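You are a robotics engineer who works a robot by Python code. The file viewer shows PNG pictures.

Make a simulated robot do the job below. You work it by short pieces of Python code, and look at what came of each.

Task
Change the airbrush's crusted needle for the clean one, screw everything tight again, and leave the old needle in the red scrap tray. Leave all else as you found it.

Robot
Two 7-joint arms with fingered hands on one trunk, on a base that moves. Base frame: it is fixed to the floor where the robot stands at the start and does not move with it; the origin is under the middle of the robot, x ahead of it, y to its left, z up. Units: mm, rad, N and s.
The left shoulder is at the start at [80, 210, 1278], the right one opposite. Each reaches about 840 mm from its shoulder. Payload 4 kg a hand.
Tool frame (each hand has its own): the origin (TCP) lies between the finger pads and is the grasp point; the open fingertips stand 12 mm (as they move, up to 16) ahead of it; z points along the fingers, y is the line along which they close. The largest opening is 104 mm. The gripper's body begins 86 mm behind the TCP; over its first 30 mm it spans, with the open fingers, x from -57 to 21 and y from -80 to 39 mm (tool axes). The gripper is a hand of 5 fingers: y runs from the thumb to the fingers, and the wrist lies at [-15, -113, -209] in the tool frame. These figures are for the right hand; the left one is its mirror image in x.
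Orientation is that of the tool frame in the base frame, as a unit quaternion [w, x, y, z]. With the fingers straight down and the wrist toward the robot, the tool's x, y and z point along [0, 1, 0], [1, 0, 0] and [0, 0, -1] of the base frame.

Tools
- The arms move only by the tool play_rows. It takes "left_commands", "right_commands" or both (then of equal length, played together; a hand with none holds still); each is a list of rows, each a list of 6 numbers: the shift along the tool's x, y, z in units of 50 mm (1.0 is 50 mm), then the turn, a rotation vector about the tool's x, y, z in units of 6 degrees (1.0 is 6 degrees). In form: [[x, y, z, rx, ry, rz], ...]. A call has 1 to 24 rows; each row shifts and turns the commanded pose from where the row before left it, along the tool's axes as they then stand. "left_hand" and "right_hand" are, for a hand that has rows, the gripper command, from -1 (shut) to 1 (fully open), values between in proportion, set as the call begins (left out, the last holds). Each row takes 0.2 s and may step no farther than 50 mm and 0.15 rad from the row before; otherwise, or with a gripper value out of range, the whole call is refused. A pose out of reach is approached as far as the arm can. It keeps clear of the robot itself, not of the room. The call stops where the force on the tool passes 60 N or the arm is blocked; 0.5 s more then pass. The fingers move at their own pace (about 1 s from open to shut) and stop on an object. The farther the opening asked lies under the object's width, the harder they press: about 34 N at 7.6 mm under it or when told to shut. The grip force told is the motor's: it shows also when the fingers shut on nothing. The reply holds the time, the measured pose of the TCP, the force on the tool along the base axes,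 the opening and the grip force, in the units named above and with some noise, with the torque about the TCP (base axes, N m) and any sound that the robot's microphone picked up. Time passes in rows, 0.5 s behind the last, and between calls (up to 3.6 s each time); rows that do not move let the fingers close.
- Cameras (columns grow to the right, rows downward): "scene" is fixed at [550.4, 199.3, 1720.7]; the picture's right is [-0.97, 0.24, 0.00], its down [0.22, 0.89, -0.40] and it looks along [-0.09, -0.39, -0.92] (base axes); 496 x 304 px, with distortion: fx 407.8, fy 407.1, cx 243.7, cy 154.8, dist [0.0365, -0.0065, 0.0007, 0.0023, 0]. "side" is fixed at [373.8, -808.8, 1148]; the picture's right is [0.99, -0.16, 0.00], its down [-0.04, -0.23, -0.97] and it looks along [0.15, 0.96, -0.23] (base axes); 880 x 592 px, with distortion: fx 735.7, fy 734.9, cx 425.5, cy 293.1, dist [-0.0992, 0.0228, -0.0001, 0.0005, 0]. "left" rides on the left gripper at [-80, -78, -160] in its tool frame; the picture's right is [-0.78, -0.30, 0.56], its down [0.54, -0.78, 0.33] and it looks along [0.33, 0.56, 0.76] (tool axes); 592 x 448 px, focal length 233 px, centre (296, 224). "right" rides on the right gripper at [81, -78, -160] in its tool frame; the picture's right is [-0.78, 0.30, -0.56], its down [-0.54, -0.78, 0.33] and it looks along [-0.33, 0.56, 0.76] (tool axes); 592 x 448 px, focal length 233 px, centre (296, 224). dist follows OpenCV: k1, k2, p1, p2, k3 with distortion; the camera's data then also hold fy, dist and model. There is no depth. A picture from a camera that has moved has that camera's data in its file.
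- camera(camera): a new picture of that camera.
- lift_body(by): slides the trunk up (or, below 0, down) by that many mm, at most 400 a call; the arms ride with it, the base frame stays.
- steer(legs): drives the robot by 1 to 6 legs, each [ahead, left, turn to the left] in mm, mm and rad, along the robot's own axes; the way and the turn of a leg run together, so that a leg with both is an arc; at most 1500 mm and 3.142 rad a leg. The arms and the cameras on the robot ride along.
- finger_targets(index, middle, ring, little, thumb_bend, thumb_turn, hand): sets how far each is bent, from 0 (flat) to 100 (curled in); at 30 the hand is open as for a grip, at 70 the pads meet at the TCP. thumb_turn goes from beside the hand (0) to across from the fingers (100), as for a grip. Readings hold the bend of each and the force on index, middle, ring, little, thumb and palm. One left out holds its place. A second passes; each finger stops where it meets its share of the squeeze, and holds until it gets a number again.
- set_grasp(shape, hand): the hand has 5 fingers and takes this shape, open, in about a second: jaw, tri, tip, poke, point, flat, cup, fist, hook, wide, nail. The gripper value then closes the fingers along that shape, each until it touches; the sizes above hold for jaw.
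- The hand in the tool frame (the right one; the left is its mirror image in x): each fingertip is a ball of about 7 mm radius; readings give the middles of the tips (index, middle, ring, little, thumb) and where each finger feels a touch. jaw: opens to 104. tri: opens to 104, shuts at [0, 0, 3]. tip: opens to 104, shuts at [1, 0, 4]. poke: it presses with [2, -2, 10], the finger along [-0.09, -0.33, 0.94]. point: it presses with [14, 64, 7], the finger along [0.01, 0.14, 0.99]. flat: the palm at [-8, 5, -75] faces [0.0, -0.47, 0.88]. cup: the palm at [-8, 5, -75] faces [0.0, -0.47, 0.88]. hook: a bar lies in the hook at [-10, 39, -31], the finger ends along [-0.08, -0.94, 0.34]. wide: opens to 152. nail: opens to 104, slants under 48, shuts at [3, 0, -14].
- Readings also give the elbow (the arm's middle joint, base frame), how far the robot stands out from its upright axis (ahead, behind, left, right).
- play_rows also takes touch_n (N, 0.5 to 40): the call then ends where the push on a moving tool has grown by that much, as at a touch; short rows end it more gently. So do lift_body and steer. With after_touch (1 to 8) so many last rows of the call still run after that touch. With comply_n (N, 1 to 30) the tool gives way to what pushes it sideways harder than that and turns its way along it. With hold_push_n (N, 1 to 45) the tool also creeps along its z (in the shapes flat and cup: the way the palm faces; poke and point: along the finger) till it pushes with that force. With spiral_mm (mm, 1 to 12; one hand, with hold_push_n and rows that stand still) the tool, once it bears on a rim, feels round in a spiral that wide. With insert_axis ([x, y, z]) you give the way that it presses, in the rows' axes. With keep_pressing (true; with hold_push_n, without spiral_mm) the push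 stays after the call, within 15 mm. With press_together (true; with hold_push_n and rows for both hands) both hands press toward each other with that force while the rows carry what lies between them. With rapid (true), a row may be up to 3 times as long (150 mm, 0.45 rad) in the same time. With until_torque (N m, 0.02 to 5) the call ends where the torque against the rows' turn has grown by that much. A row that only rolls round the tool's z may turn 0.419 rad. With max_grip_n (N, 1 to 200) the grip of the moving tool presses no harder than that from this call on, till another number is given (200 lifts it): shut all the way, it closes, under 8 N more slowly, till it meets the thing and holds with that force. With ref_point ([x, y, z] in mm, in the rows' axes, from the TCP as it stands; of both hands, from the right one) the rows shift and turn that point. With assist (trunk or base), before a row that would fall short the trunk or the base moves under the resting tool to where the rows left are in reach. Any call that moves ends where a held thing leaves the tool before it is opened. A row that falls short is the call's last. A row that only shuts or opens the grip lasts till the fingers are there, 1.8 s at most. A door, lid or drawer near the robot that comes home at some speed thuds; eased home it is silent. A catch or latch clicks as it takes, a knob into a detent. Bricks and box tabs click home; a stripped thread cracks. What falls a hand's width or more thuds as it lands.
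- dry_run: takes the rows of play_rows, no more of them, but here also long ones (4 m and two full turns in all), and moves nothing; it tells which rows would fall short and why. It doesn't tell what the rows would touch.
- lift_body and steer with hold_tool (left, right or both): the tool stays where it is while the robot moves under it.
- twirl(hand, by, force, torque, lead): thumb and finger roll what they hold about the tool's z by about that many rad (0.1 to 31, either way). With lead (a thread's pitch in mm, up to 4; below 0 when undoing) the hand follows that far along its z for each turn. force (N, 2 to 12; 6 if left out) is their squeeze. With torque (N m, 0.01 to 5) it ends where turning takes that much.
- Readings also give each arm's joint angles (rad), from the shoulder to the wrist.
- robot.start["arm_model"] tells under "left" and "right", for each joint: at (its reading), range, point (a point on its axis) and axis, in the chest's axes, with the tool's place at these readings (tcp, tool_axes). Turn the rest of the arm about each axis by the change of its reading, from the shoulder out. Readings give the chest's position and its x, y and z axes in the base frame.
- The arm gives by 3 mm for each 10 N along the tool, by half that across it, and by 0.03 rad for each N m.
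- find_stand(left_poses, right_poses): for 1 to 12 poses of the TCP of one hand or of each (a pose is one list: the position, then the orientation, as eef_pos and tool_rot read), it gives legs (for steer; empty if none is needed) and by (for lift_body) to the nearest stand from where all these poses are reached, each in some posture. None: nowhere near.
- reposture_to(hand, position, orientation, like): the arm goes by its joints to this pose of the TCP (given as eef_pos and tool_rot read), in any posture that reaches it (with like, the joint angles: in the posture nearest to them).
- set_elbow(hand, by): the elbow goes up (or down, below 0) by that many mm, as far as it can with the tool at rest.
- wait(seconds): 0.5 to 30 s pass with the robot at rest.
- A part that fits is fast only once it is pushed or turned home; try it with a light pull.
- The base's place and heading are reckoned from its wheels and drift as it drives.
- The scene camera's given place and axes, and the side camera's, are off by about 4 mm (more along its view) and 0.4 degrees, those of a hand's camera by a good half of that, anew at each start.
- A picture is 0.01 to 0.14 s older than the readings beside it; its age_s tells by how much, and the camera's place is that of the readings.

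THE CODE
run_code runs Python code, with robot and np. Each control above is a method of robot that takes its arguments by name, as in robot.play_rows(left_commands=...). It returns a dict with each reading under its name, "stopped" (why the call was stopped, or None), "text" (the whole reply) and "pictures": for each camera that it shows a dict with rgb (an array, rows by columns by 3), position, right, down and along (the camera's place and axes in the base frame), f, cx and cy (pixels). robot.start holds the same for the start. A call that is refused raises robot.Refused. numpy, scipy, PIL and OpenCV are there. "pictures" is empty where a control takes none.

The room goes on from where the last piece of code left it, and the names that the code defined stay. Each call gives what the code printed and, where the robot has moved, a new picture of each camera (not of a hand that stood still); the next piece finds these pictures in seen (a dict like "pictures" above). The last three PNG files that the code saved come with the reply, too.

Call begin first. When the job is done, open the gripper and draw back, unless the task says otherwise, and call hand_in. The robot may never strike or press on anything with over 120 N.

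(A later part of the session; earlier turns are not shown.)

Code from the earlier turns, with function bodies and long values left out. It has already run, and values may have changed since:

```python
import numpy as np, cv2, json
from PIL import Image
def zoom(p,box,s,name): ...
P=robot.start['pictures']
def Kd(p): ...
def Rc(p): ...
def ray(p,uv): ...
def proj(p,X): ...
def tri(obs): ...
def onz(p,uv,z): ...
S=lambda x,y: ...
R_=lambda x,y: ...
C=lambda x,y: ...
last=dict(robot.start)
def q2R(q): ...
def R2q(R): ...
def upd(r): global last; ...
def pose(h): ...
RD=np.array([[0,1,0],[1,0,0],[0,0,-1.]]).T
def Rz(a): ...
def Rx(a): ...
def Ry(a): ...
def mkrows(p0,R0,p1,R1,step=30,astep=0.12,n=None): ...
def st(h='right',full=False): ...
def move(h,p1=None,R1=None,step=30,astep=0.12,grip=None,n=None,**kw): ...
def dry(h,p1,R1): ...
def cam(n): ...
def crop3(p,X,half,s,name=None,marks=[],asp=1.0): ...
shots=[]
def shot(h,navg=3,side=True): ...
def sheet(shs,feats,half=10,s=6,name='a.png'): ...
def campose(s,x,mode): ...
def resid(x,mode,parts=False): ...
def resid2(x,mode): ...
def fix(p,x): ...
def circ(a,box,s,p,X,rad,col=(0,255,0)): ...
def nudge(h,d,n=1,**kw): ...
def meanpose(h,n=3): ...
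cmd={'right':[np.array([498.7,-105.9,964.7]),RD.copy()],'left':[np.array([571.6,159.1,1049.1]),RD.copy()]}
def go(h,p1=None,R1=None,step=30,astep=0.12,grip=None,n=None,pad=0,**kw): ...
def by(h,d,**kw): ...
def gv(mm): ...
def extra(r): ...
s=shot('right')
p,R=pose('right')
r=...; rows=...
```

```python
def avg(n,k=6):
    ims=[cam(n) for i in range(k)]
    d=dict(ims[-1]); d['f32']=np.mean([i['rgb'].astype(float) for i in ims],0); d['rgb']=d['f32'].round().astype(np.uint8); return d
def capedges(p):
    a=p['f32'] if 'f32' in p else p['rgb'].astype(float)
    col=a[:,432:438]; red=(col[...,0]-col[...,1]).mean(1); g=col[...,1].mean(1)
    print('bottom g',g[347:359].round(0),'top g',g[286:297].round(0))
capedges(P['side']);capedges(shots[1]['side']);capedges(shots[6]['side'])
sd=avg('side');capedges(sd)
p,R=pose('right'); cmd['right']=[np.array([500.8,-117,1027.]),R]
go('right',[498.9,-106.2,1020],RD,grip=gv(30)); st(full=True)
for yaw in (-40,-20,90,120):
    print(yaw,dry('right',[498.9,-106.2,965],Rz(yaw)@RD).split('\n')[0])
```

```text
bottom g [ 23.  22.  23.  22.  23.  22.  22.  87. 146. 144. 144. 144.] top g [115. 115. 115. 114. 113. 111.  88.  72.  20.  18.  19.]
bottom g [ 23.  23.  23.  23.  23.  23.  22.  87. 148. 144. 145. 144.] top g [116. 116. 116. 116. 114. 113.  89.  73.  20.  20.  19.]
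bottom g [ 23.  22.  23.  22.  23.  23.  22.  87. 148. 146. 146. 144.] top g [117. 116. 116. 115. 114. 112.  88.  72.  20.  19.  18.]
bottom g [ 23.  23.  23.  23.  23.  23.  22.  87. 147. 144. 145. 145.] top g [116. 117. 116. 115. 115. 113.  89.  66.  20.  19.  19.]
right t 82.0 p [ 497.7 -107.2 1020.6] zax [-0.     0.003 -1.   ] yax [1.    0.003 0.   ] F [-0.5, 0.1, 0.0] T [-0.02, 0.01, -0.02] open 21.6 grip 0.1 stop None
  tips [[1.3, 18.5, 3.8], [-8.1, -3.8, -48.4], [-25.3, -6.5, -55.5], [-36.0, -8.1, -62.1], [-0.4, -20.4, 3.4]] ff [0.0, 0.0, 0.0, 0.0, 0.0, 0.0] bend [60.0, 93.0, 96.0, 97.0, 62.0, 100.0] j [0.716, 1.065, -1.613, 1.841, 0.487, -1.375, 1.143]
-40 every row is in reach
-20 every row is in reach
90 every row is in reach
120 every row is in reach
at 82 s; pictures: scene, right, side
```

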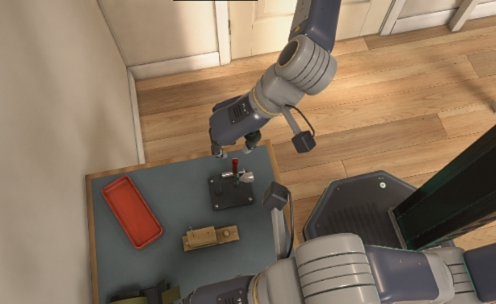

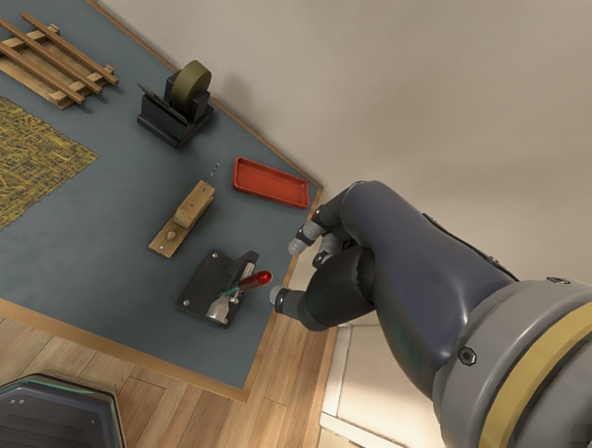

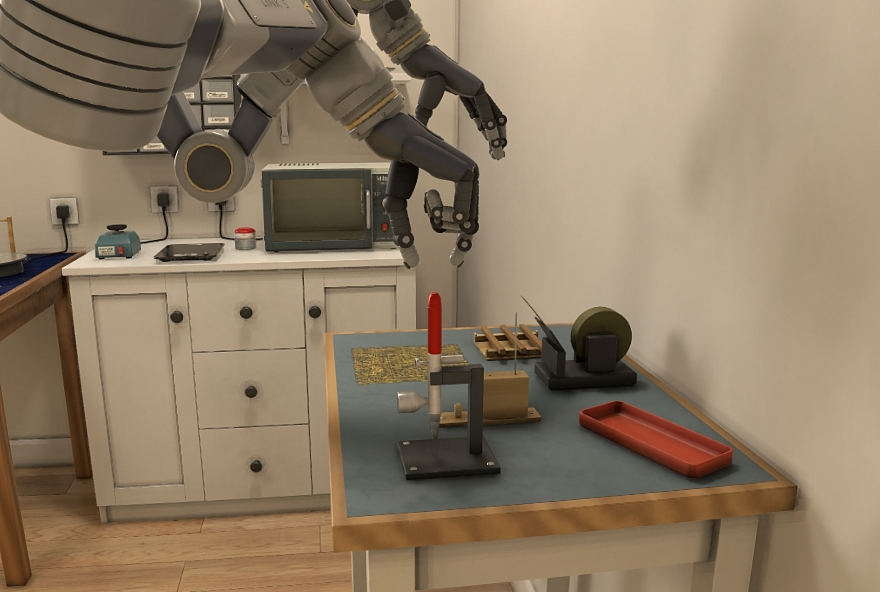

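```python
def redline(p,near,rad=45):
    a=p['f32'] if 'f32' in p else p['rgb'].astype(float)
    m=np.clip(((a[...,0]-np.maximum(a[...,1],a[...,2]))/(a[...,0]+10)-0.15)/0.2,0,1)
    yy,xx=np.mgrid[:a.shape[0],:a.shape[1]]
    m=m*((xx-near[0])**2+(yy-near[1])**2<rad**2)
    return m
def prof(p,uv0,d,half=14,along=(-3,4),img=None):
    # profile across direction d at uv0
    from scipy.ndimage import map_coordinates
    d=np.array(d,float)/np.linalg.norm(d); n=np.array([-d[1],d[0]])
    t=np.arange(-half,half+.01,0.25); out=0
    for k in range(*along):
        pts=np.array(uv0)+k*d+t[:,None]*n
        out=out+map_coordinates(img,[pts[:,1],pts[:,0]],order=1)
    return t,out/(along[1]-along[0]),n
CX=np.array([498.9,-106.2])
go('right',[*CX,990],step=15); go('right',[*CX,965],step=7,touch_n=5); st()
views=[]
for yaw in (0,45,90,45,0):
    go('right',None,Rz(yaw)@RD); st()
    v=avg('right',3); v['side']=avg('side',3); v['tcp'],v['R']=pose('right'); views.append(v)
ims=[np.array(Image.fromarray(v['rgb']).crop((250,230,330,310)).resize((400,400),Image.BICUBIC)) for v in views[:3]]
ims2=[np.array(Image.fromarray(v['side']['rgb']).crop((395,280,475,360)).resize((400,400),Image.BICUBIC)) for v in views[:3]]
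Image.fromarray(np.vstack([np.hstack(ims),np.hstack(ims2)])).save('a.png')
for v in views:
    m=redline(v,(285,270),35); m[:,:262]=0
    for u in (272,280,288,296):
        c=m[245:300,u]; print(u,round((c*np.arange(245,300)).sum()/c.sum(),2),round(c.sum(),1),end=' | ')
    print()
```

```text
right t 84.5 p [ 499.4 -106.4  965.7] zax [-0.     0.006 -1.   ] yax [1.    0.003 0.   ] F [-0.5, -0.3, -0.9] T [0.01, -0.02, 0.02] open 25.6 grip 0.0 stop None
right t 84.8 p [ 499.4 -106.5  965.7] zax [-0.     0.006 -1.   ] yax [1.    0.003 0.   ] F [0.2, -0.5, 0.1] T [0.0, 0.04, 0.04] open 25.6 grip 0.1 stop None
right t 86.6 p [ 498.5 -108.8  964.7] zax [ 0.004 -0.002 -1.   ] yax [0.705 0.709 0.002] F [-0.3, -0.5, 0.4] T [0.0, 0.0, -0.04] open 25.6 grip 0.1 stop None
right t 88.4 p [ 498.9 -107.   964.3] zax [-0.002  0.004 -1.   ] yax [-0.002  1.     0.004] F [0.7, 0.8, 0.7] T [-0.03, 0.0, -0.01] open 25.6 grip 0.0 stop None
right t 90.2 p [ 498.8 -107.5  964.8] zax [ 0.002 -0.001 -1.   ] yax [0.706 0.708 0.001] F [-0.4, 0.3, 0.3] T [-0.02, 0.01, -0.05] open 25.6 grip 0.1 stop None
right t 92.0 p [ 496.7 -106.7  964.8] zax [-0.001 -0.001 -1.   ] yax [ 1.     0.003 -0.001] F [0.2, -0.1, 0.5] T [-0.04, 0.01, 0.01] open 25.6 grip 0.2 stop None
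272 273.64 15.7 | 280 270.79 16.6 | 288 267.67 17.8 | 296 265.7 18.0 | 
272 273.46 16.4 | 280 270.64 17.1 | 288 267.38 17.7 | 296 264.9 17.8 | 
272 271.65 18.1 | 280 268.12 20.9 | 288 267.0 21.4 | 296 266.44 19.2 | 
272 273.7 16.5 | 280 270.96 16.9 | 288 267.76 17.8 | 296 265.51 17.5 | 
272 272.53 15.7 | 280 269.74 16.5 | 288 266.75 17.7 | 296 265.78 19.3 |
at 92 s; pictures: scene, right, side, a.png
```

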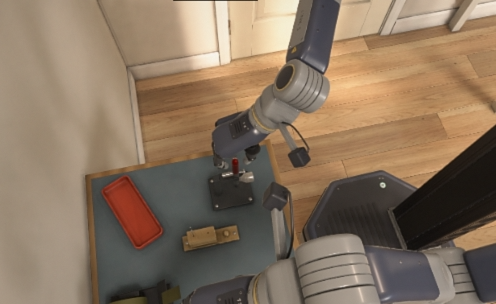

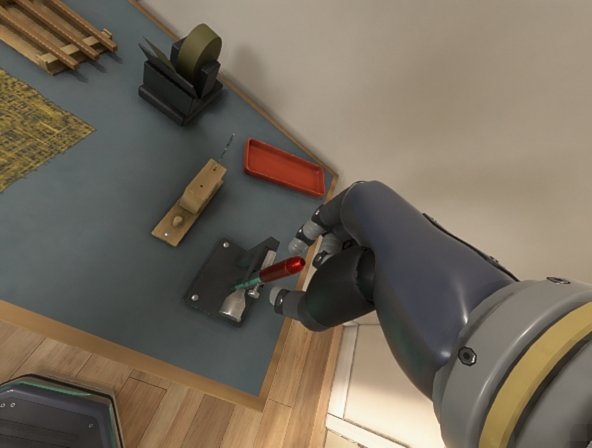

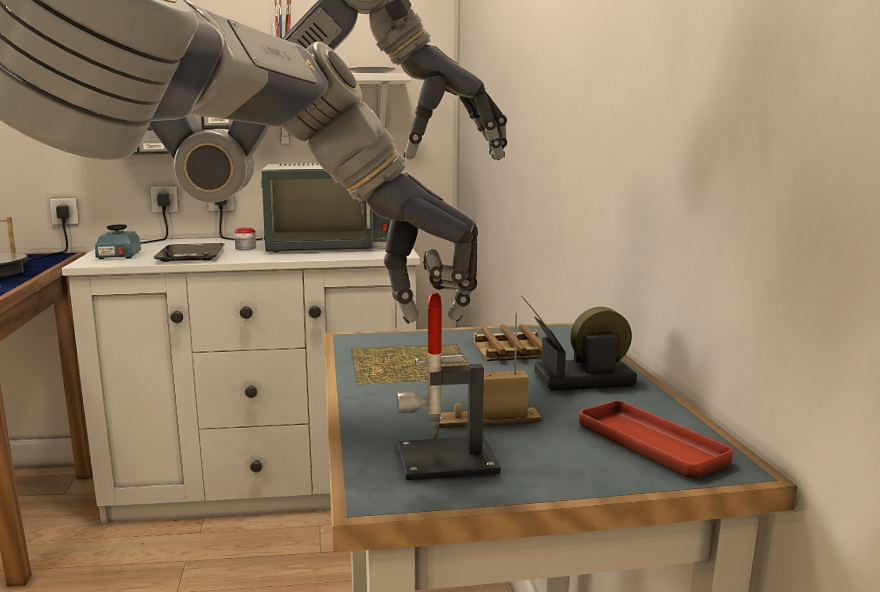

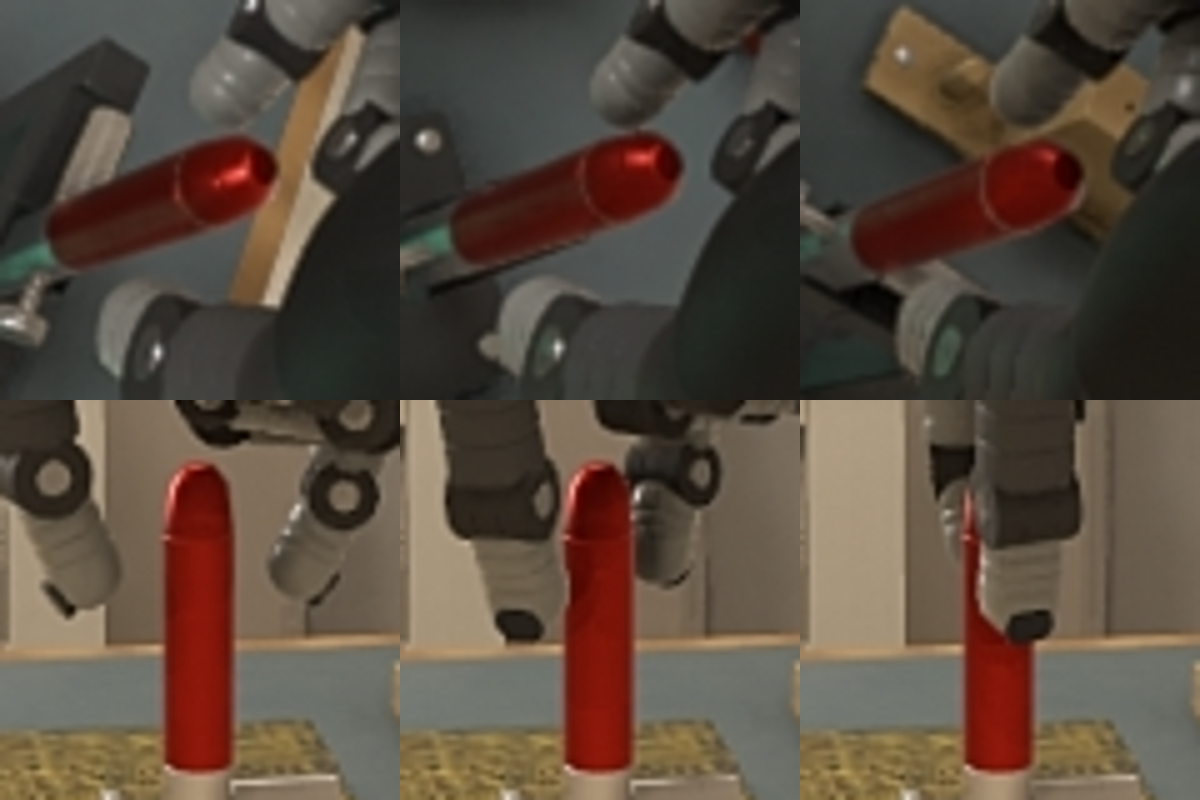

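```python
def tq(h='right',n=4):
    T=[];Fo=[]
    for i in range(n):
        upd(robot.wait(seconds=0.5)); T.append(last[h+'_torque']);Fo.append(last.get(h+'_mean force'))
    return np.mean(T,0).round(3),np.mean(Fo,0).round(2)
print(tq())
r=go('right',grip=-1,n=8,max_grip_n=18); st(full=True); extra(r); print(tq())
for yaw in (5,10,20,35,55,80):
    r=go('right',None,Rz(yaw)@RD,astep=0.06); print(yaw,tq(),last['right_opening'],last['right_grasp_force'],last['right_fingertips'][0],last['right_fingertips'][4],last.get('right_touch'))
    if r['stopped']: break
sd=avg('side');capedges(sd)
```

```text
(array([0.002, 0.   , 0.005]), array([ 0.08, -0.07, -0.11]))
right t 96.5 p [ 500.1 -110.7  964.7] zax [-0.001 -0.004 -1.   ] yax [ 1.     0.003 -0.001] F [1.6, -2.7, -0.2] T [0.0, -0.05, -0.06] open 6.2 grip 18.1 stop None
  tips [[1.3, 10.1, 4.6], [-7.7, -2.2, -58.6], [-23.8, -4.9, -64.2], [-36.9, -4.6, -71.2], [-0.1, -11.1, 2.5]] ff [17.5, 0.1, 0.0, 0.0, 15.7, 0.1] bend [66.0, 100.0, 100.0, 100.0, 67.0, 100.0] j [0.73, 1.038, -1.775, 1.751, 0.4, -1.23, 1.229]
right_mean force: [1.26, -1.91, -0.07]
right_touch: [[3.0, 6.7, 4.0], -, -, -, [2.7, -5.8, 2.9]]
(array([ 0.   , -0.02 , -0.015]), array([ 1.83, -3.1 , -0.11]))
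5 (array([-0.005, -0.025, -0.048]), array([ 0.92, -5.13, -0.02])) 6.1 17.8 [1.3, 10.1, 4.6] [1.1, -11.0, 2.9] [[3.1, 7.2, 3.7], None, None, None, [2.0, -5.7, 2.4]]
10 (array([-0.035, -0.028, -0.08 ]), array([ 1.65, -5.1 ,  0.28])) 6.1 18.1 [1.3, 10.1, 4.6] [1.1, -11.0, 2.9] [[2.3, 7.3, 4.4], None, None, None, [2.1, -5.5, 3.3]]
20 (array([-0.012, -0.048, -0.095]), array([ 1.5 , -4.64,  0.42])) 5.7 18.6 [1.3, 10.1, 4.6] [1.1, -11.0, 2.9] [[3.3, 8.1, 4.5], None, None, None, [2.7, -5.7, 2.6]]
35 (array([ 0.023, -0.042, -0.018]), array([ 6.33, -2.35,  0.05])) 3.8 18.3 [1.2, 10.0, 5.1] [-1.1, -10.8, 3.1] [[1.9, 6.8, 4.4], None, None, None, [0.1, -4.9, 2.0]]
55 (array([ 0.02 , -0.058, -0.04 ]), array([ 8.55, -2.67, -0.12])) 4.3 18.5 [1.2, 10.0, 5.1] [0.8, -10.0, 1.6] [[2.4, 7.0, 4.9], None, None, None, [0.1, -5.6, 1.9]]
80 (array([ 0.023, -0.055, -0.028]), array([11.19,  1.74, -0.02])) 4.3 17.9 [1.3, 10.1, 4.0] [0.8, -10.0, 1.6] [[1.5, 6.8, 3.8], None, None, None, [1.4, -4.9, 2.7]]
bottom g [ 22.  22.  22.  22.  23.  23.  23.  82. 150. 146. 146. 146.] top g [50. 50. 51. 50. 48. 51. 51. 51. 51. 49. 41.]
at 118 s; pictures: scene, right, side
```

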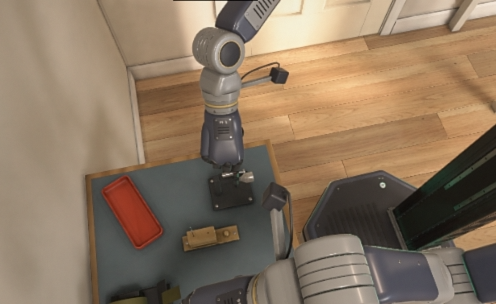

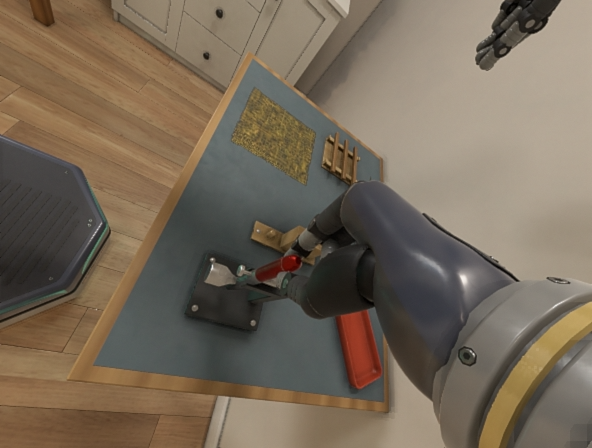

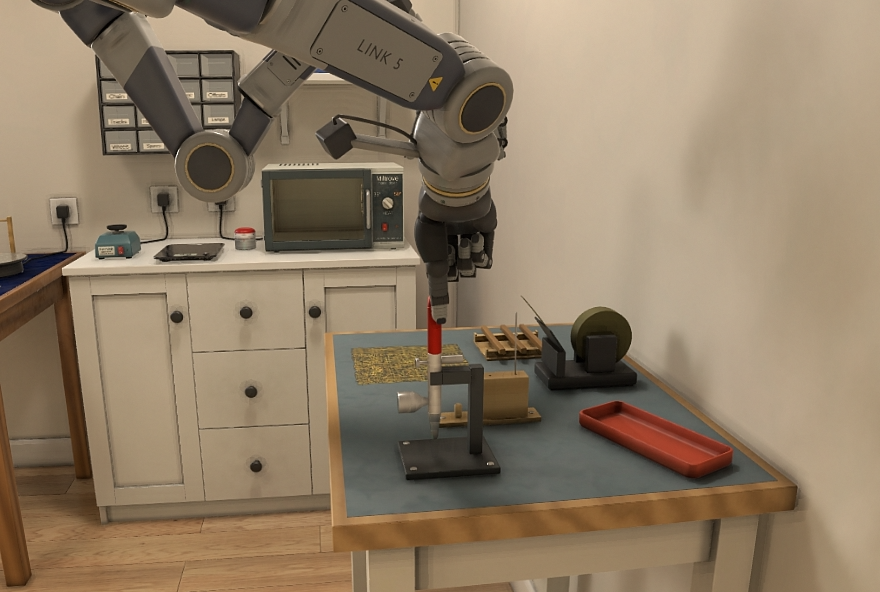

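```python
r=go('right',grip=gv(28),n=4); st()
go('right',[498.9,-105.4,965],RD); st()
def touches(h='right',n=6):
    A=[];T=[];Fo=[]
    for i in range(n):
        r=upd(robot.wait(seconds=0.5)); t=r.get(h+'_touch'); T.append(r[h+'_torque']);Fo.append(r.get(h+'_mean force'))
        if t and t[0] is not None and t[4] is not None: A.append([t[0],t[4]])
    R=cmd[h][1]
    return (np.mean(A,0).round(1).tolist() if A else None),'Ttool',(np.mean(T,0)@R).round(3),'Ftool',(np.mean(Fo,0)@R).round(1),'open',last[h+'_opening'],last[h+'_grasp_force']
r=go('right',grip=-1,n=9,max_grip_n=9); print(touches(),last['right_fingertips'][0],last['right_fingertips'][4])
for yaw in (15,30,50,70,90):
    r=go('right',None,Rz(yaw)@RD,astep=0.08); print(yaw,touches())
    if r['stopped']: break
sd=avg('side');capedges(sd)
```

```text
right t 120.9 p [ 503.8 -107.8  965.7] zax [ 0.014  0.003 -1.   ] yax [0.181 0.983 0.005] F [-0.4, -0.3, -0.7] T [-0.01, -0.02, 0.02] open 29.8 grip 0.0 stop None
right t 123.8 p [ 498.8 -106.6  965. ] zax [ 0.     0.006 -1.   ] yax [ 1.    -0.003 -0.   ] F [0.2, -0.5, -0.1] T [-0.04, -0.02, 0.0] open 29.8 grip 0.0 stop None
([[0.2, 8.5, 3.8], [0.1, -6.8, 1.9]], 'Ttool', array([-0.   , -0.002, -0.022]), 'Ftool', array([1.2, 0.6, 0. ]), 'open', 12.8, 7.2) [1.7, 12.2, 3.9] [0.5, -12.1, 2.0]
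15 ([[-0.2, 6.8, 4.2], [0.8, -6.4, 3.2]], 'Ttool', array([-0.015, -0.002, -0.002]), 'Ftool', array([ 0.9,  0.6, -1.1]), 'open', 8.8, 4.0)
30 ([[0.0, 6.7, 4.0], [1.0, -6.2, 2.9]], 'Ttool', array([-0.005, -0.008,  0.01 ]), 'Ftool', array([ 0.3,  0.2, -0.2]), 'open', 9.2, 3.7)
50 ([[-0.2, 7.2, 4.1], [1.2, -6.0, 3.1]], 'Ttool', array([-0.008,  0.016, -0.013]), 'Ftool', array([-0. ,  0.6, -0.1]), 'open', 10.4, 3.9)
70 ([[0.4, 6.7, 4.0], [0.0, -5.8, 3.3]], 'Ttool', array([-0.006,  0.004,  0.008]), 'Ftool', array([-0.1, -0.9,  0.2]), 'open', 9.5, 4.2)
90 ([[1.0, 6.8, 4.1], [0.2, -7.0, 3.2]], 'Ttool', array([ 0.015, -0.002,  0.008]), 'Ftool', array([-1.7, -1.7,  0.1]), 'open', 8.9, 8.8)
bottom g [ 23.  23.  23.  23.  23.  23.  26.  80. 150. 146. 146. 145.] top g [50. 51. 51. 49. 47. 50. 50. 50. 50. 50. 47.]
at 151 s; pictures: scene, right, side
```

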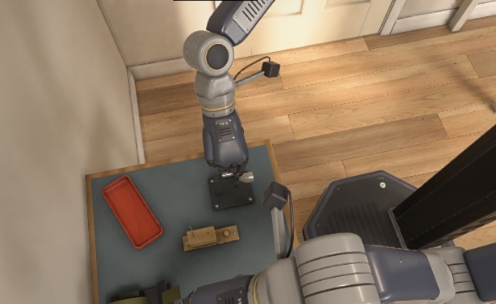

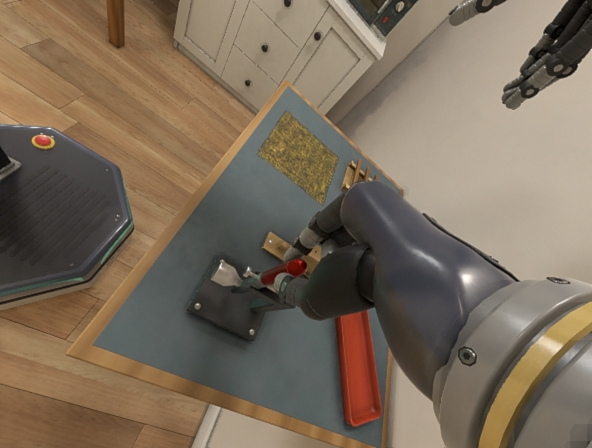

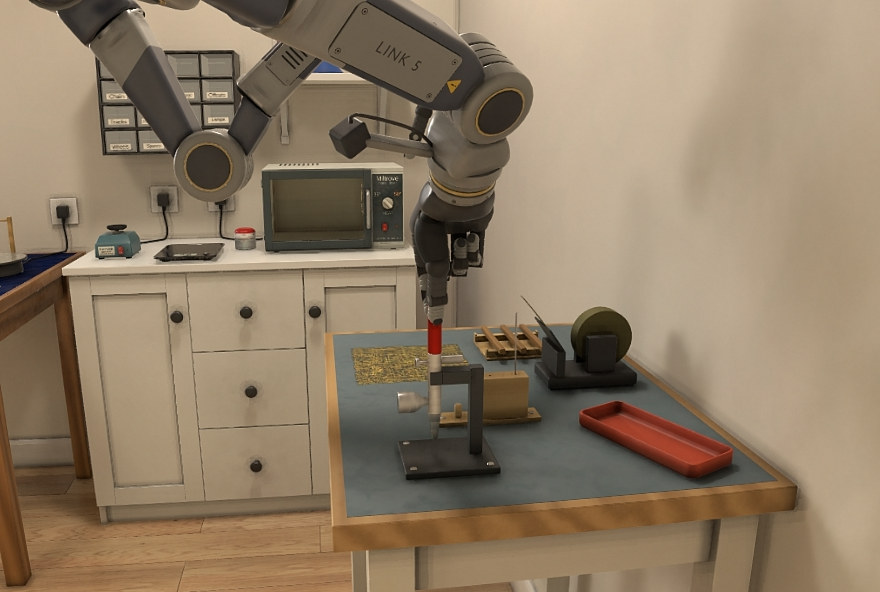

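```python
CX=np.array([498.9,-105.4])
def capz(k=4):
    a=avg('side',k)['f32']; col=a[335:362,431:439]; red=(col[...,0]-col[...,1])/(col[...,0]+5)
    red=red.mean(1); f=np.clip((red-0.2)/(red[:6].mean()-0.2),0,1)
    return round(335+f.sum(),2)
def stroke(z,y0,y1,gN,openmm=28,dz=0,pull=0):
    go('right',grip=gv(openmm),n=2)
    r=go('right',[*CX,z],Rz(y0)@RD,astep=0.14)
    if r['stopped']: return r
    r=go('right',grip=-1,n=9,max_grip_n=gN)
    a=(last['right_opening'],last['right_grasp_force'])
    r=go('right',[*CX,z+dz],Rz(y1)@RD,astep=0.11,pad=3)
    print('stroke',a,'->',last['right_opening'],last['right_grasp_force'],'F',r.get('right_mean force'),'Tz',last['right_torque'][2],r.get('right_touch'),end=' '); 
    if 'sound' in r['text'] or 'click' in r['text']: extra(r)
    return r
print(capz())
for i in range(4):
    r=stroke(965,-10,100,7,dz=0.4); print(capz())
    if r['stopped']: break
go('right',grip=gv(28),n=2); go('right',None,RD,astep=0.14)
sd=avg('side');crop3(sd,[498,-105,950],55,8,'b.png');
```

```text
354.05
stroke (8.7, 6.8) -> 9.7 6.2 F [1.99, -0.07, -0.12] Tz 0.0 [[0.7, 6.6, 4.6], None, None, None, [-0.9, -6.9, 2.9]] 353.67
stroke (8.0, 7.2) -> 7.5 7.0 F [2.15, 0.49, 0.05] Tz -0.03 [[0.3, 6.6, 4.4], None, None, None, [0.5, -6.9, 3.0]] 353.45
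stroke (10.9, 7.6) -> 9.0 6.8 F [1.75, -0.87, 0.82] Tz 0.0 [[1.2, 7.4, 4.1], None, None, None, [0.6, -7.0, 3.6]] 353.23
stroke (8.8, 7.2) -> 7.7 5.4 F [1.68, 0.08, 0.84] Tz 0.0 [[1.7, 6.7, 5.1], None, None, None, [0.2, -6.5, 3.5]] 352.87
b.png box (381, 267, 491, 377) s 8
at 204 s; pictures: scene, right, side, b.png
```

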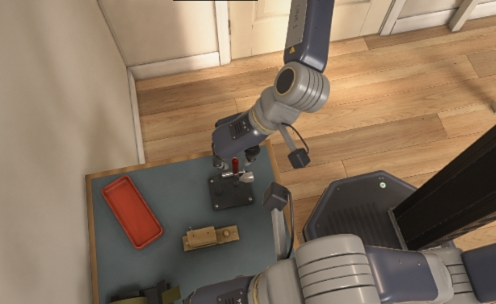

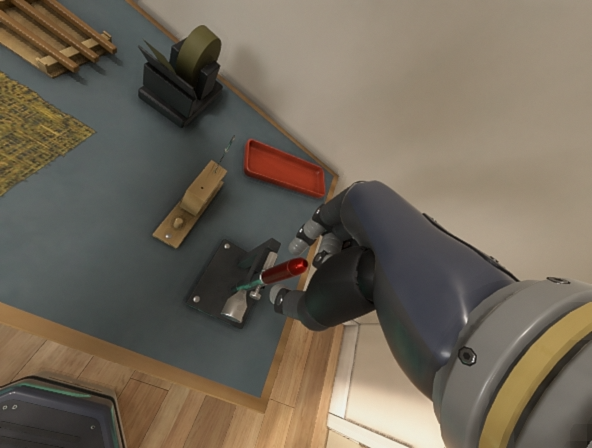

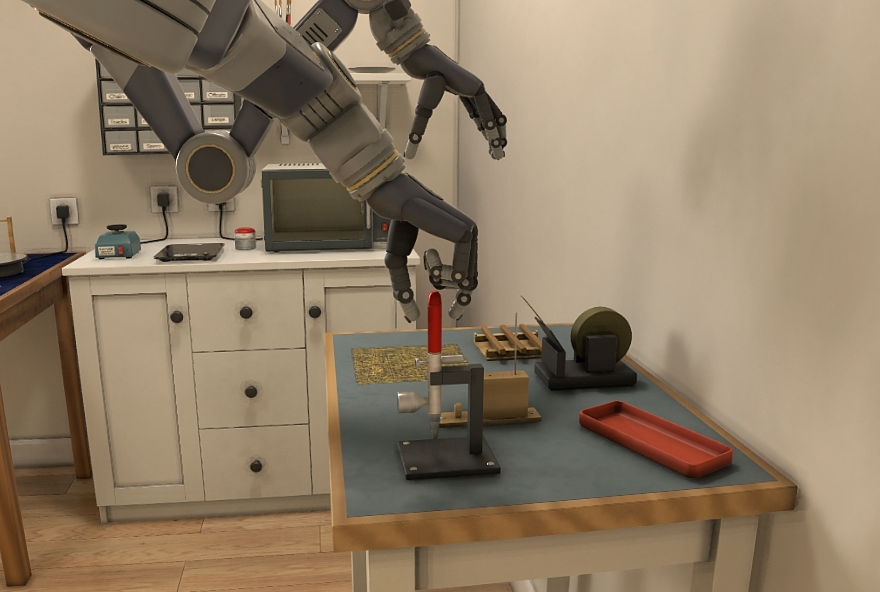

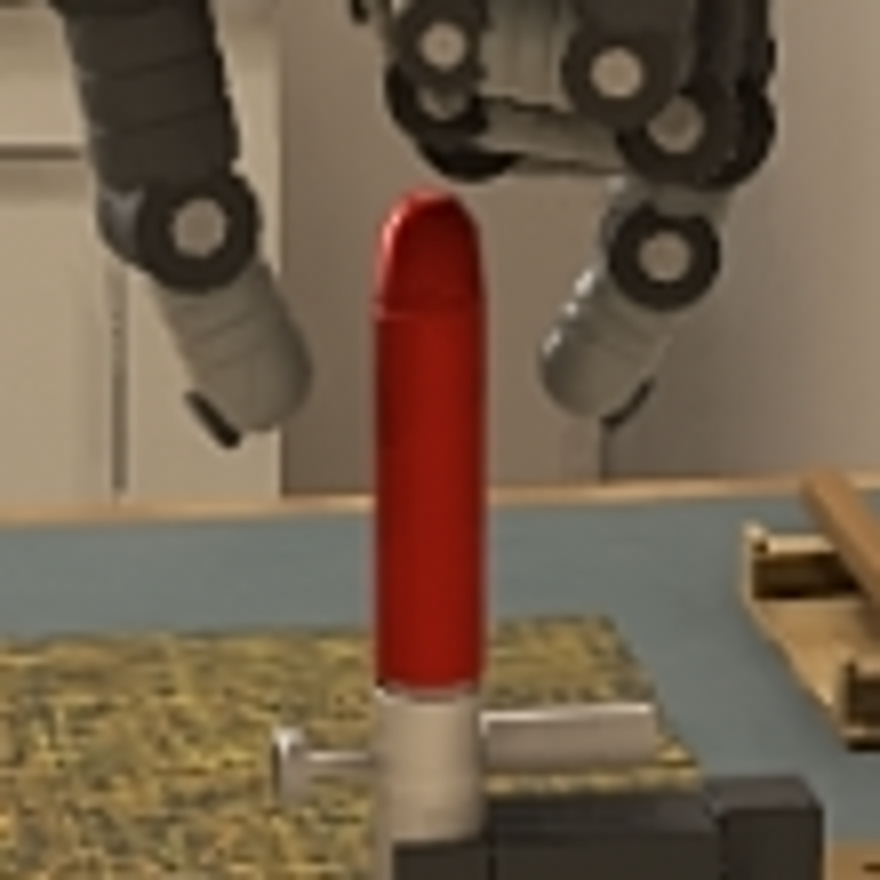

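```python
zc=966.3; total=590
for i in range(8):
    r=stroke(zc,-10,100,7,dz=0.3); total+=110; z0=capz(); 
    if r['stopped']: break
    r=by('right',[0,0,1.6],n=1,pad=4); z1=capz(); print(z0,z1,'pull',r.get('right_mean force'),total)
    if z0-z1>0.7 or r['stopped']: break
    by('right',[0,0,-1.6],n=1); zc+=0.3
st(full=True)
sd=avg('side');crop3(sd,[498,-105,950],55,8,'b.png');
```

```text
stroke (11.3, 6.5) -> 9.3 6.4 F [2.02, -2.39, 0.44] Tz -0.02 [[1.0, 7.2, 4.0], None, None, None, [-0.2, -5.6, 3.4]] 352.63 352.62 pull [2.31, -1.2, -1.65] 700
stroke (9.8, 7.1) -> 9.0 3.2 F [0.27, 0.39, 0.31] Tz -0.01 [[0.5, 6.6, 5.7], None, None, None, [-0.1, -7.2, 3.3]] 352.36 352.36 pull [-0.5, 1.09, -1.65] 810
stroke (11.7, 7.3) -> 11.4 7.1 F [2.2, -0.18, -0.28] Tz -0.02 [[0.2, 6.7, 3.7], None, None, None, [0.0, -7.0, 1.3]] 352.1 352.12 pull [1.33, 0.46, -2.49] 920
stroke (8.8, 5.0) -> 7.7 6.5 F [0.89, -0.66, 0.17] Tz 0.0 [[-0.1, 6.9, 4.2], None, None, None, [0.1, -7.0, 3.4]] 351.83 351.81 pull [1.59, 0.11, -1.65] 1030
stroke (6.4, 3.1) -> 5.6 6.9 F [1.96, 0.42, 0.57] Tz 0.03 [[-0.2, 6.7, 4.1], None, None, None, [0.4, -6.5, 3.4]] 351.55 351.57 pull [2.01, 0.27, -2.15] 1140
stroke (6.2, 7.2) -> 7.1 7.1 F [-0.33, 0.53, 0.3] Tz 0.03 [[0.0, 4.3, 5.1], None, None, None, [-0.3, -8.0, 2.6]] 351.56 350.45 pull [-0.12, 0.4, -0.4] 1250
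right t 282.6 p [ 497.  -107.1  967.6] zax [-0.002  0.004 -1.   ] yax [-0.167  0.986  0.004] F [0.1, 0.9, -0.1] T [-0.03, 0.0, 0.01] open 6.8 grip 7.0 stop None
  tips [[1.2, 10.0, 5.9], [-7.8, -2.1, -58.2], [-24.6, -5.1, -64.6], [-36.6, -5.7, -69.8], [0.1, -13.8, 3.0]] ff [7.4, 0.0, 0.0, 0.0, 7.1, 0.1] bend [66.0, 100.0, 100.0, 100.0, 66.0, 100.0] j [0.625, 1.314, -1.799, 1.178, 2.086, -1.065, -1.408]
b.png box (381, 267, 491, 377) s 8
at 283 s; pictures: scene, right, side, b.png
```

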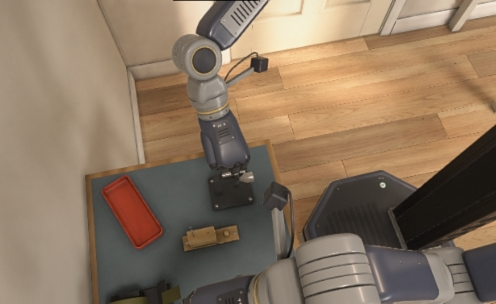

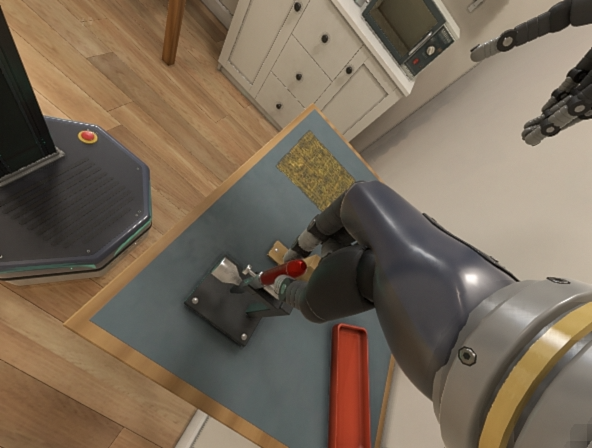

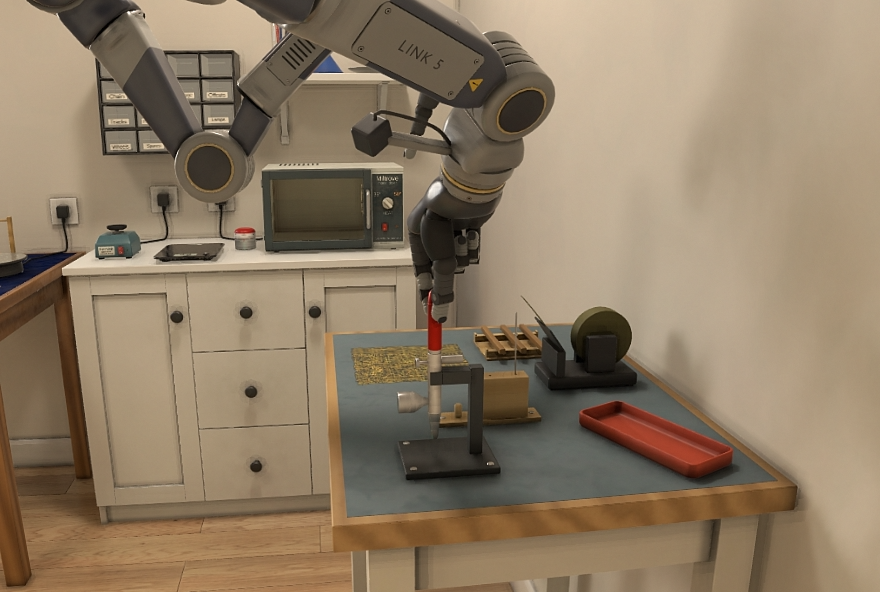

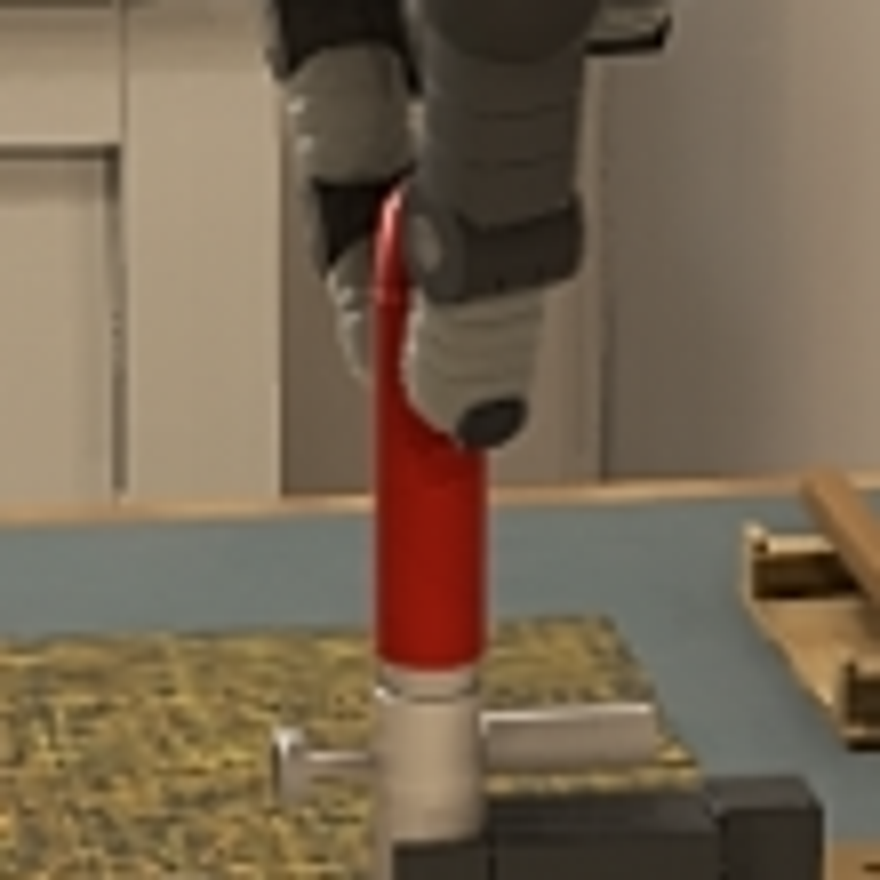

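```python
by('right',[0,0,-1.6],n=1)
go('right',grip=gv(28),n=3); print(capz())
go('right',[*CX,968],RD,astep=0.14); st()
r=go('right',grip=-1,n=10,max_grip_n=6); print(touches(),last['right_fingertips'][0],last['right_fingertips'][4],capz())
ims=[]
def two(X,half=50,s=5,cams=('side','right')):
    out=[]
    for c in cams:
        p=avg(c,4); u,v=proj(p,X); box=(int(u-half),int(v-half),int(u+half),int(v+half))
        out.append(np.array(Image.fromarray(p['rgb']).crop(box).resize((2*half*s,2*half*s),Image.BICUBIC)))
    return np.hstack(out)
ims.append(two([499,-106,950]))
r=by('right',[0,0,12],step=2,pad=3,touch_n=3); st(full=True); extra(r)
ims.append(two([499,-106,950]))
Image.fromarray(np.vstack(ims)).save('a.png')
```

```text
351.52
right t 288.0 p [ 498.6 -107.2  965.9] zax [ 0.003  0.003 -1.   ] yax [ 1.    -0.008  0.003] F [0.1, 0.4, -0.6] T [0.0, 0.02, 0.0] open 29.3 grip 0.0 stop None
([[0.2, 7.1, 4.0], [1.4, -7.1, 3.3]], 'Ttool', array([-0.002,  0.01 ,  0.005]), 'Ftool', array([0.1, 0.3, 0.1]), 'open', 10.6, 6.2) [1.4, 11.6, 3.1] [-0.1, -12.3, 3.1] 351.18
right t 295.8 p [ 498.5 -106.9  976.1] zax [ 0.003  0.003 -1.   ] yax [ 1.    -0.003  0.003] F [0.4, -0.4, -0.4] T [-0.01, -0.01, 0.0] open 10.5 grip 5.9 stop None
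  tips [[1.4, 11.6, 3.1], [-8.8, -1.9, -59.1], [-24.8, -5.2, -65.9], [-36.5, -5.7, -69.7], [-0.1, -12.3, 3.1]] ff [5.5, 0.0, 0.0, 0.0, 5.5, 0.0] bend [66.0, 100.0, 100.0, 100.0, 66.0, 100.0] j [0.675, 1.234, -1.869, 1.78, 0.515, -1.183, 1.4]
right_mean force: [-0.15, 0.14, -0.11]
right_touch: [[0.1, 6.9, 4.4], -, -, -, [1.3, -6.5, 3.1]]
at 296 s; pictures: scene, right, side, a.png
```

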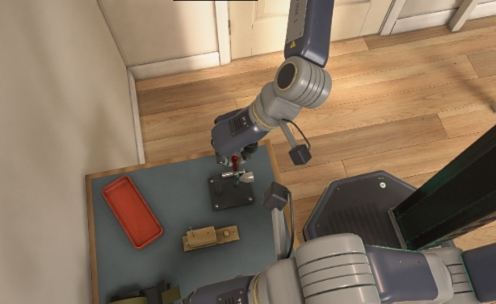

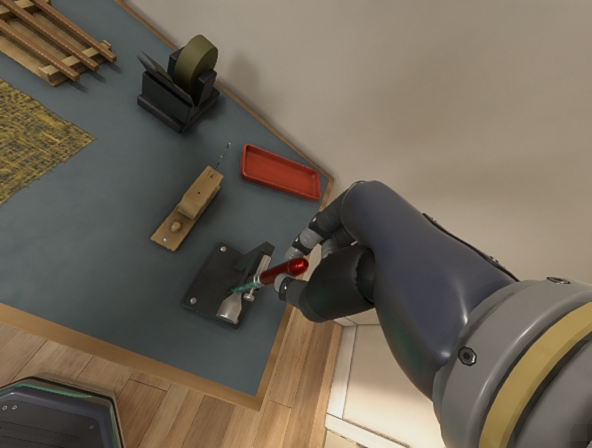

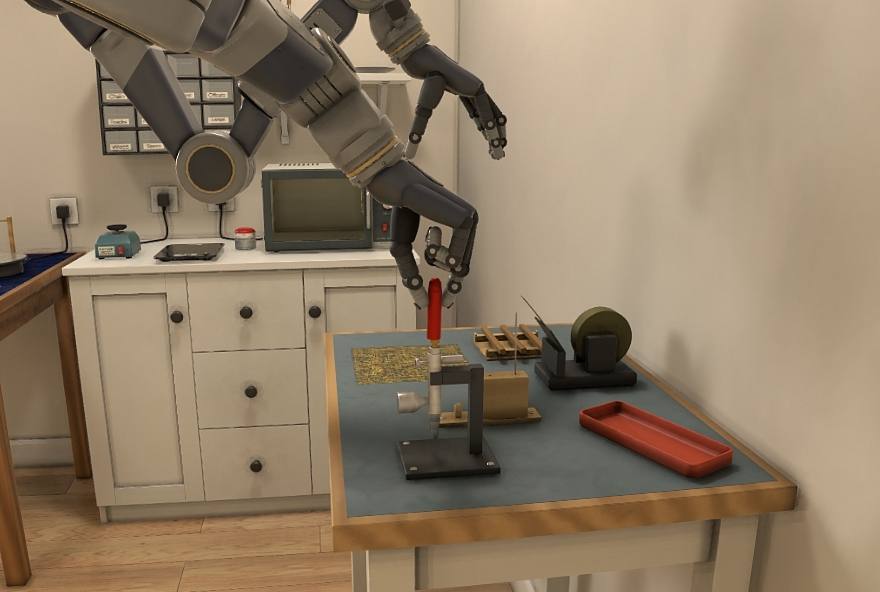

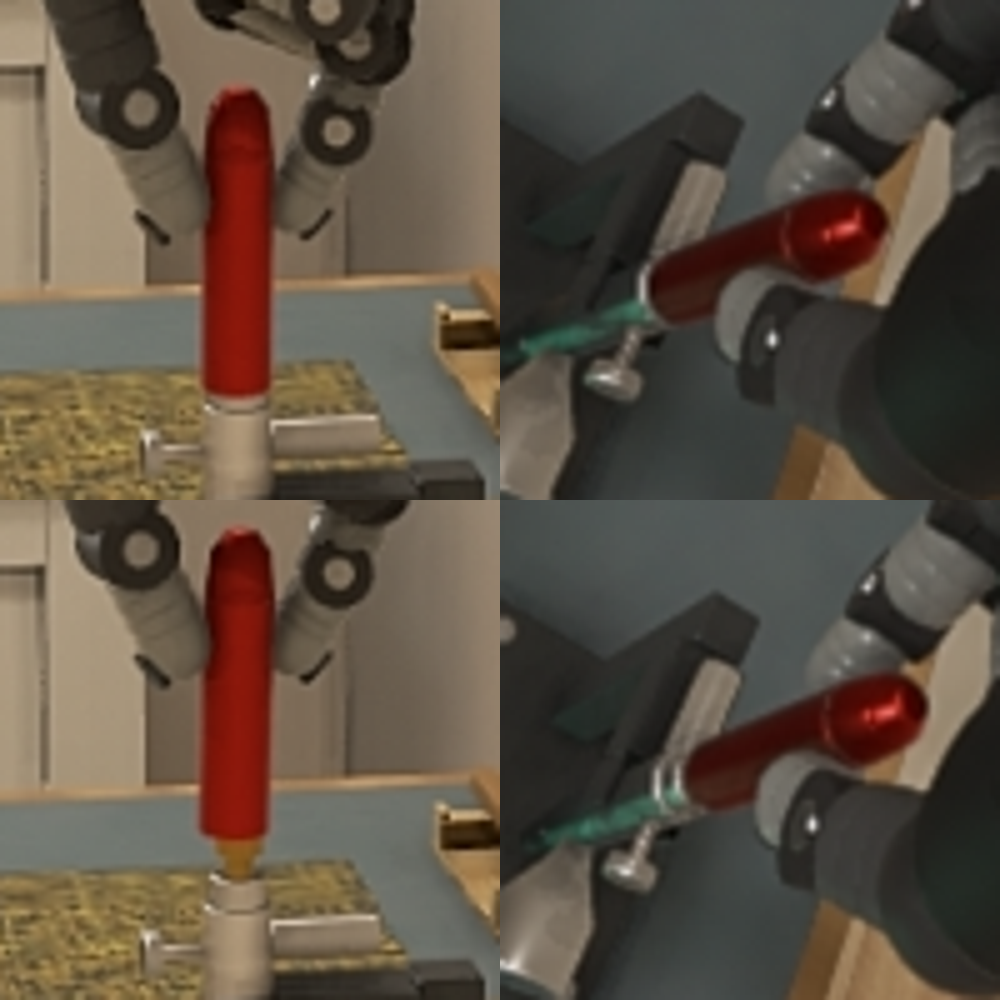

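```python
r=by('right',[0,0,25],step=3,pad=3,touch_n=3); st()
ims=[two([499,-106,965])]
if not r['stopped']:
    r=by('right',[0,0,35],step=4,pad=3,touch_n=3); st(full=True)
ims.append(two([499,-106,965]))
Image.fromarray(np.vstack(ims)).save('a.png')
```

```text
right t 298.4 p [ 497.4 -106.1 1001.9] zax [ 0.003  0.003 -1.   ] yax [ 1.    -0.003  0.003] F [-0.1, -0.1, -0.7] T [0.01, -0.01, -0.01] open 9.7 grip 6.7 stop None
right t 301.0 p [ 497.  -106.7 1039. ] zax [ 0.003  0.003 -1.   ] yax [ 1.    -0.003  0.003] F [-1.0, 0.1, -0.6] T [-0.01, 0.01, -0.01] open 10.1 grip 5.8 stop None
  tips [[1.1, 11.3, 3.8], [-9.6, -3.1, -58.3], [-25.1, -3.8, -66.0], [-36.5, -5.7, -69.7], [-0.1, -12.3, 3.1]] ff [5.6, 0.1, 0.0, 0.0, 5.7, 0.0] bend [66.0, 100.0, 100.0, 100.0, 66.0, 100.0] j [0.677, 1.353, -1.738, 1.869, 0.675, -1.288, 1.349]
at 301 s; pictures: scene, right, side, a.png
```

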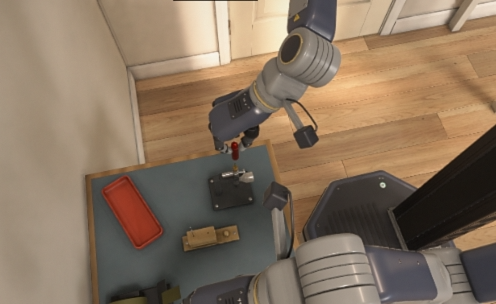

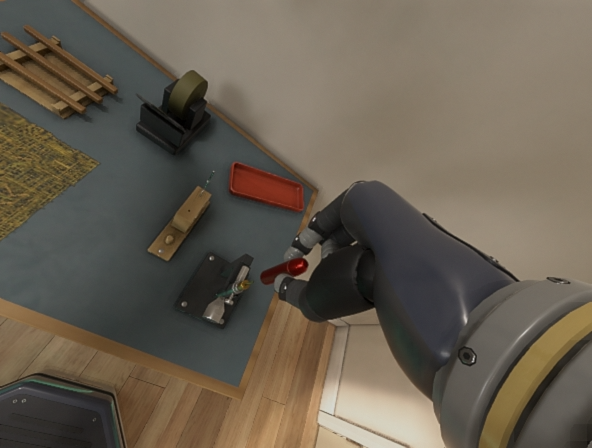

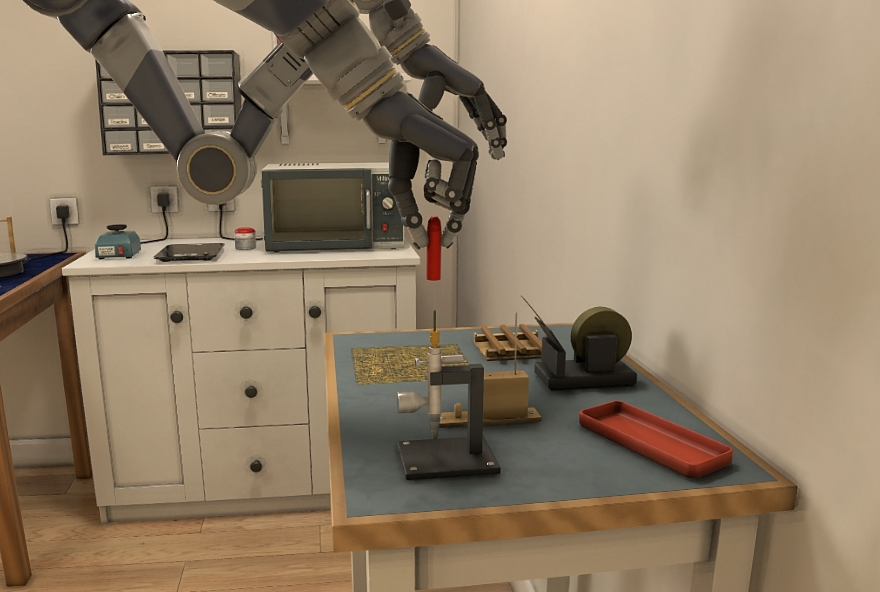

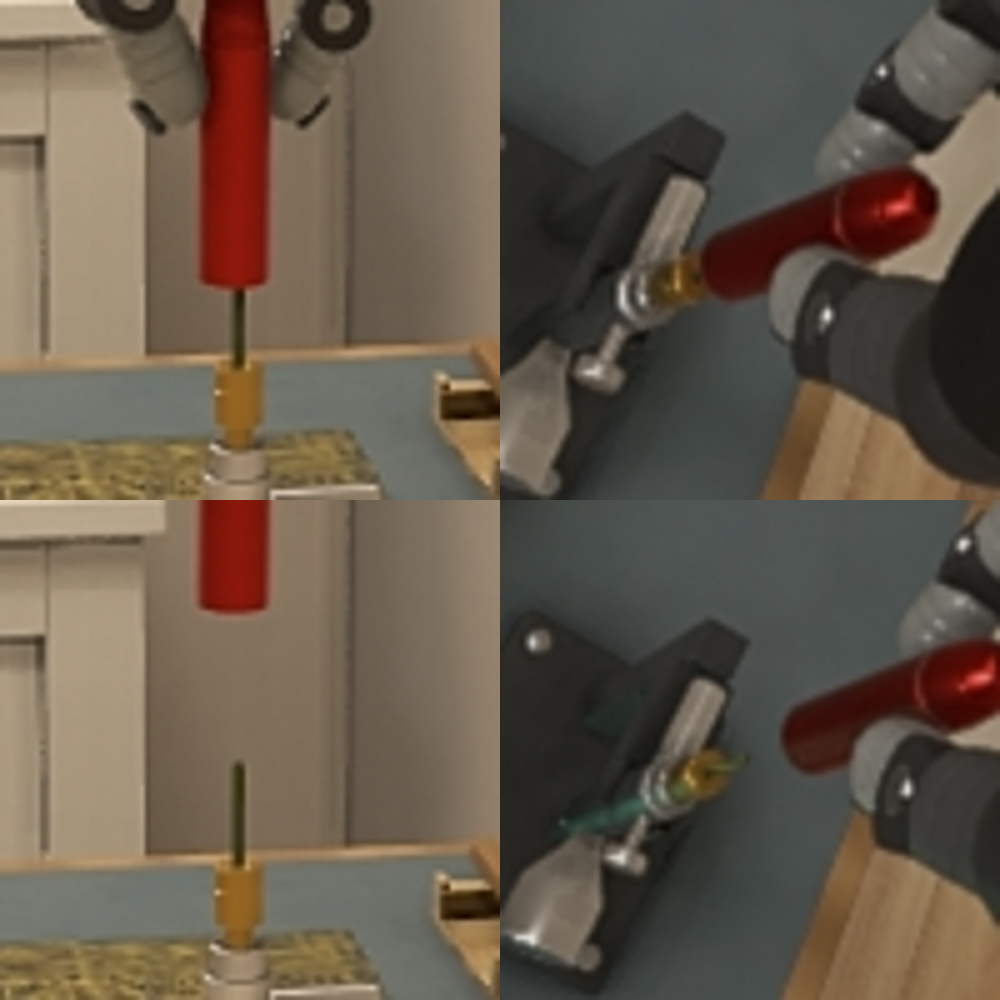

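```python
ref_old=avg('side',10); ref_old_r=avg('right',4)
crop3(ref_old,[497,-106,945],30,14,'c.png')
PEG=np.array([544.8,-6.6,823.5])
print(dry('right',[*PEG[:2],850],Rz(90)@RD))
go('right',[*CX,1050],step=10)
go('right',[*CX,1050],Rz(90)@RD,astep=0.08); st()
go('right',[*PEG[:2],1050],step=15); st()
r=go('right',[*PEG[:2],985],step=15); st()
Image.fromarray(two([545,-6,900],half=90,s=3)).save('a.png')
```

```text
c.png box (405, 297, 465, 357) s 14
every row is in reach
right fingertips at the last pose, as now bent (base frame): [[545.0, 4.0, 845.0], [555.0, -10.0, 908.0], [571.0, -11.0, 915.0], [583.0, -13.0, 919.0], [546.0, -20.0, 846.0]]
right t 306.1 p [ 497.4 -106.7 1048.1] zax [-0.004 -0.004 -1.   ] yax [ 0.002  1.    -0.004] F [-0.5, 0.2, 0.6] T [0.02, -0.02, -0.02] open 10.9 grip 6.0 stop None
right t 308.2 p [ 544.5   -7.7 1047.4] zax [ 0.002 -0.    -1.   ] yax [0.002 1.    0.   ] F [0.4, -0.1, -0.4] T [0.01, 0.01, -0.02] open 11.0 grip 5.8 stop None
right t 309.6 p [544.8  -7.  982.5] zax [ 0.002  0.002 -1.   ] yax [0.002 1.    0.002] F [0.1, -0.4, -0.3] T [0.0, 0.0, 0.0] open 11.0 grip 6.0 stop None
at 310 s; pictures: scene, right, side, c.png, a.png
```

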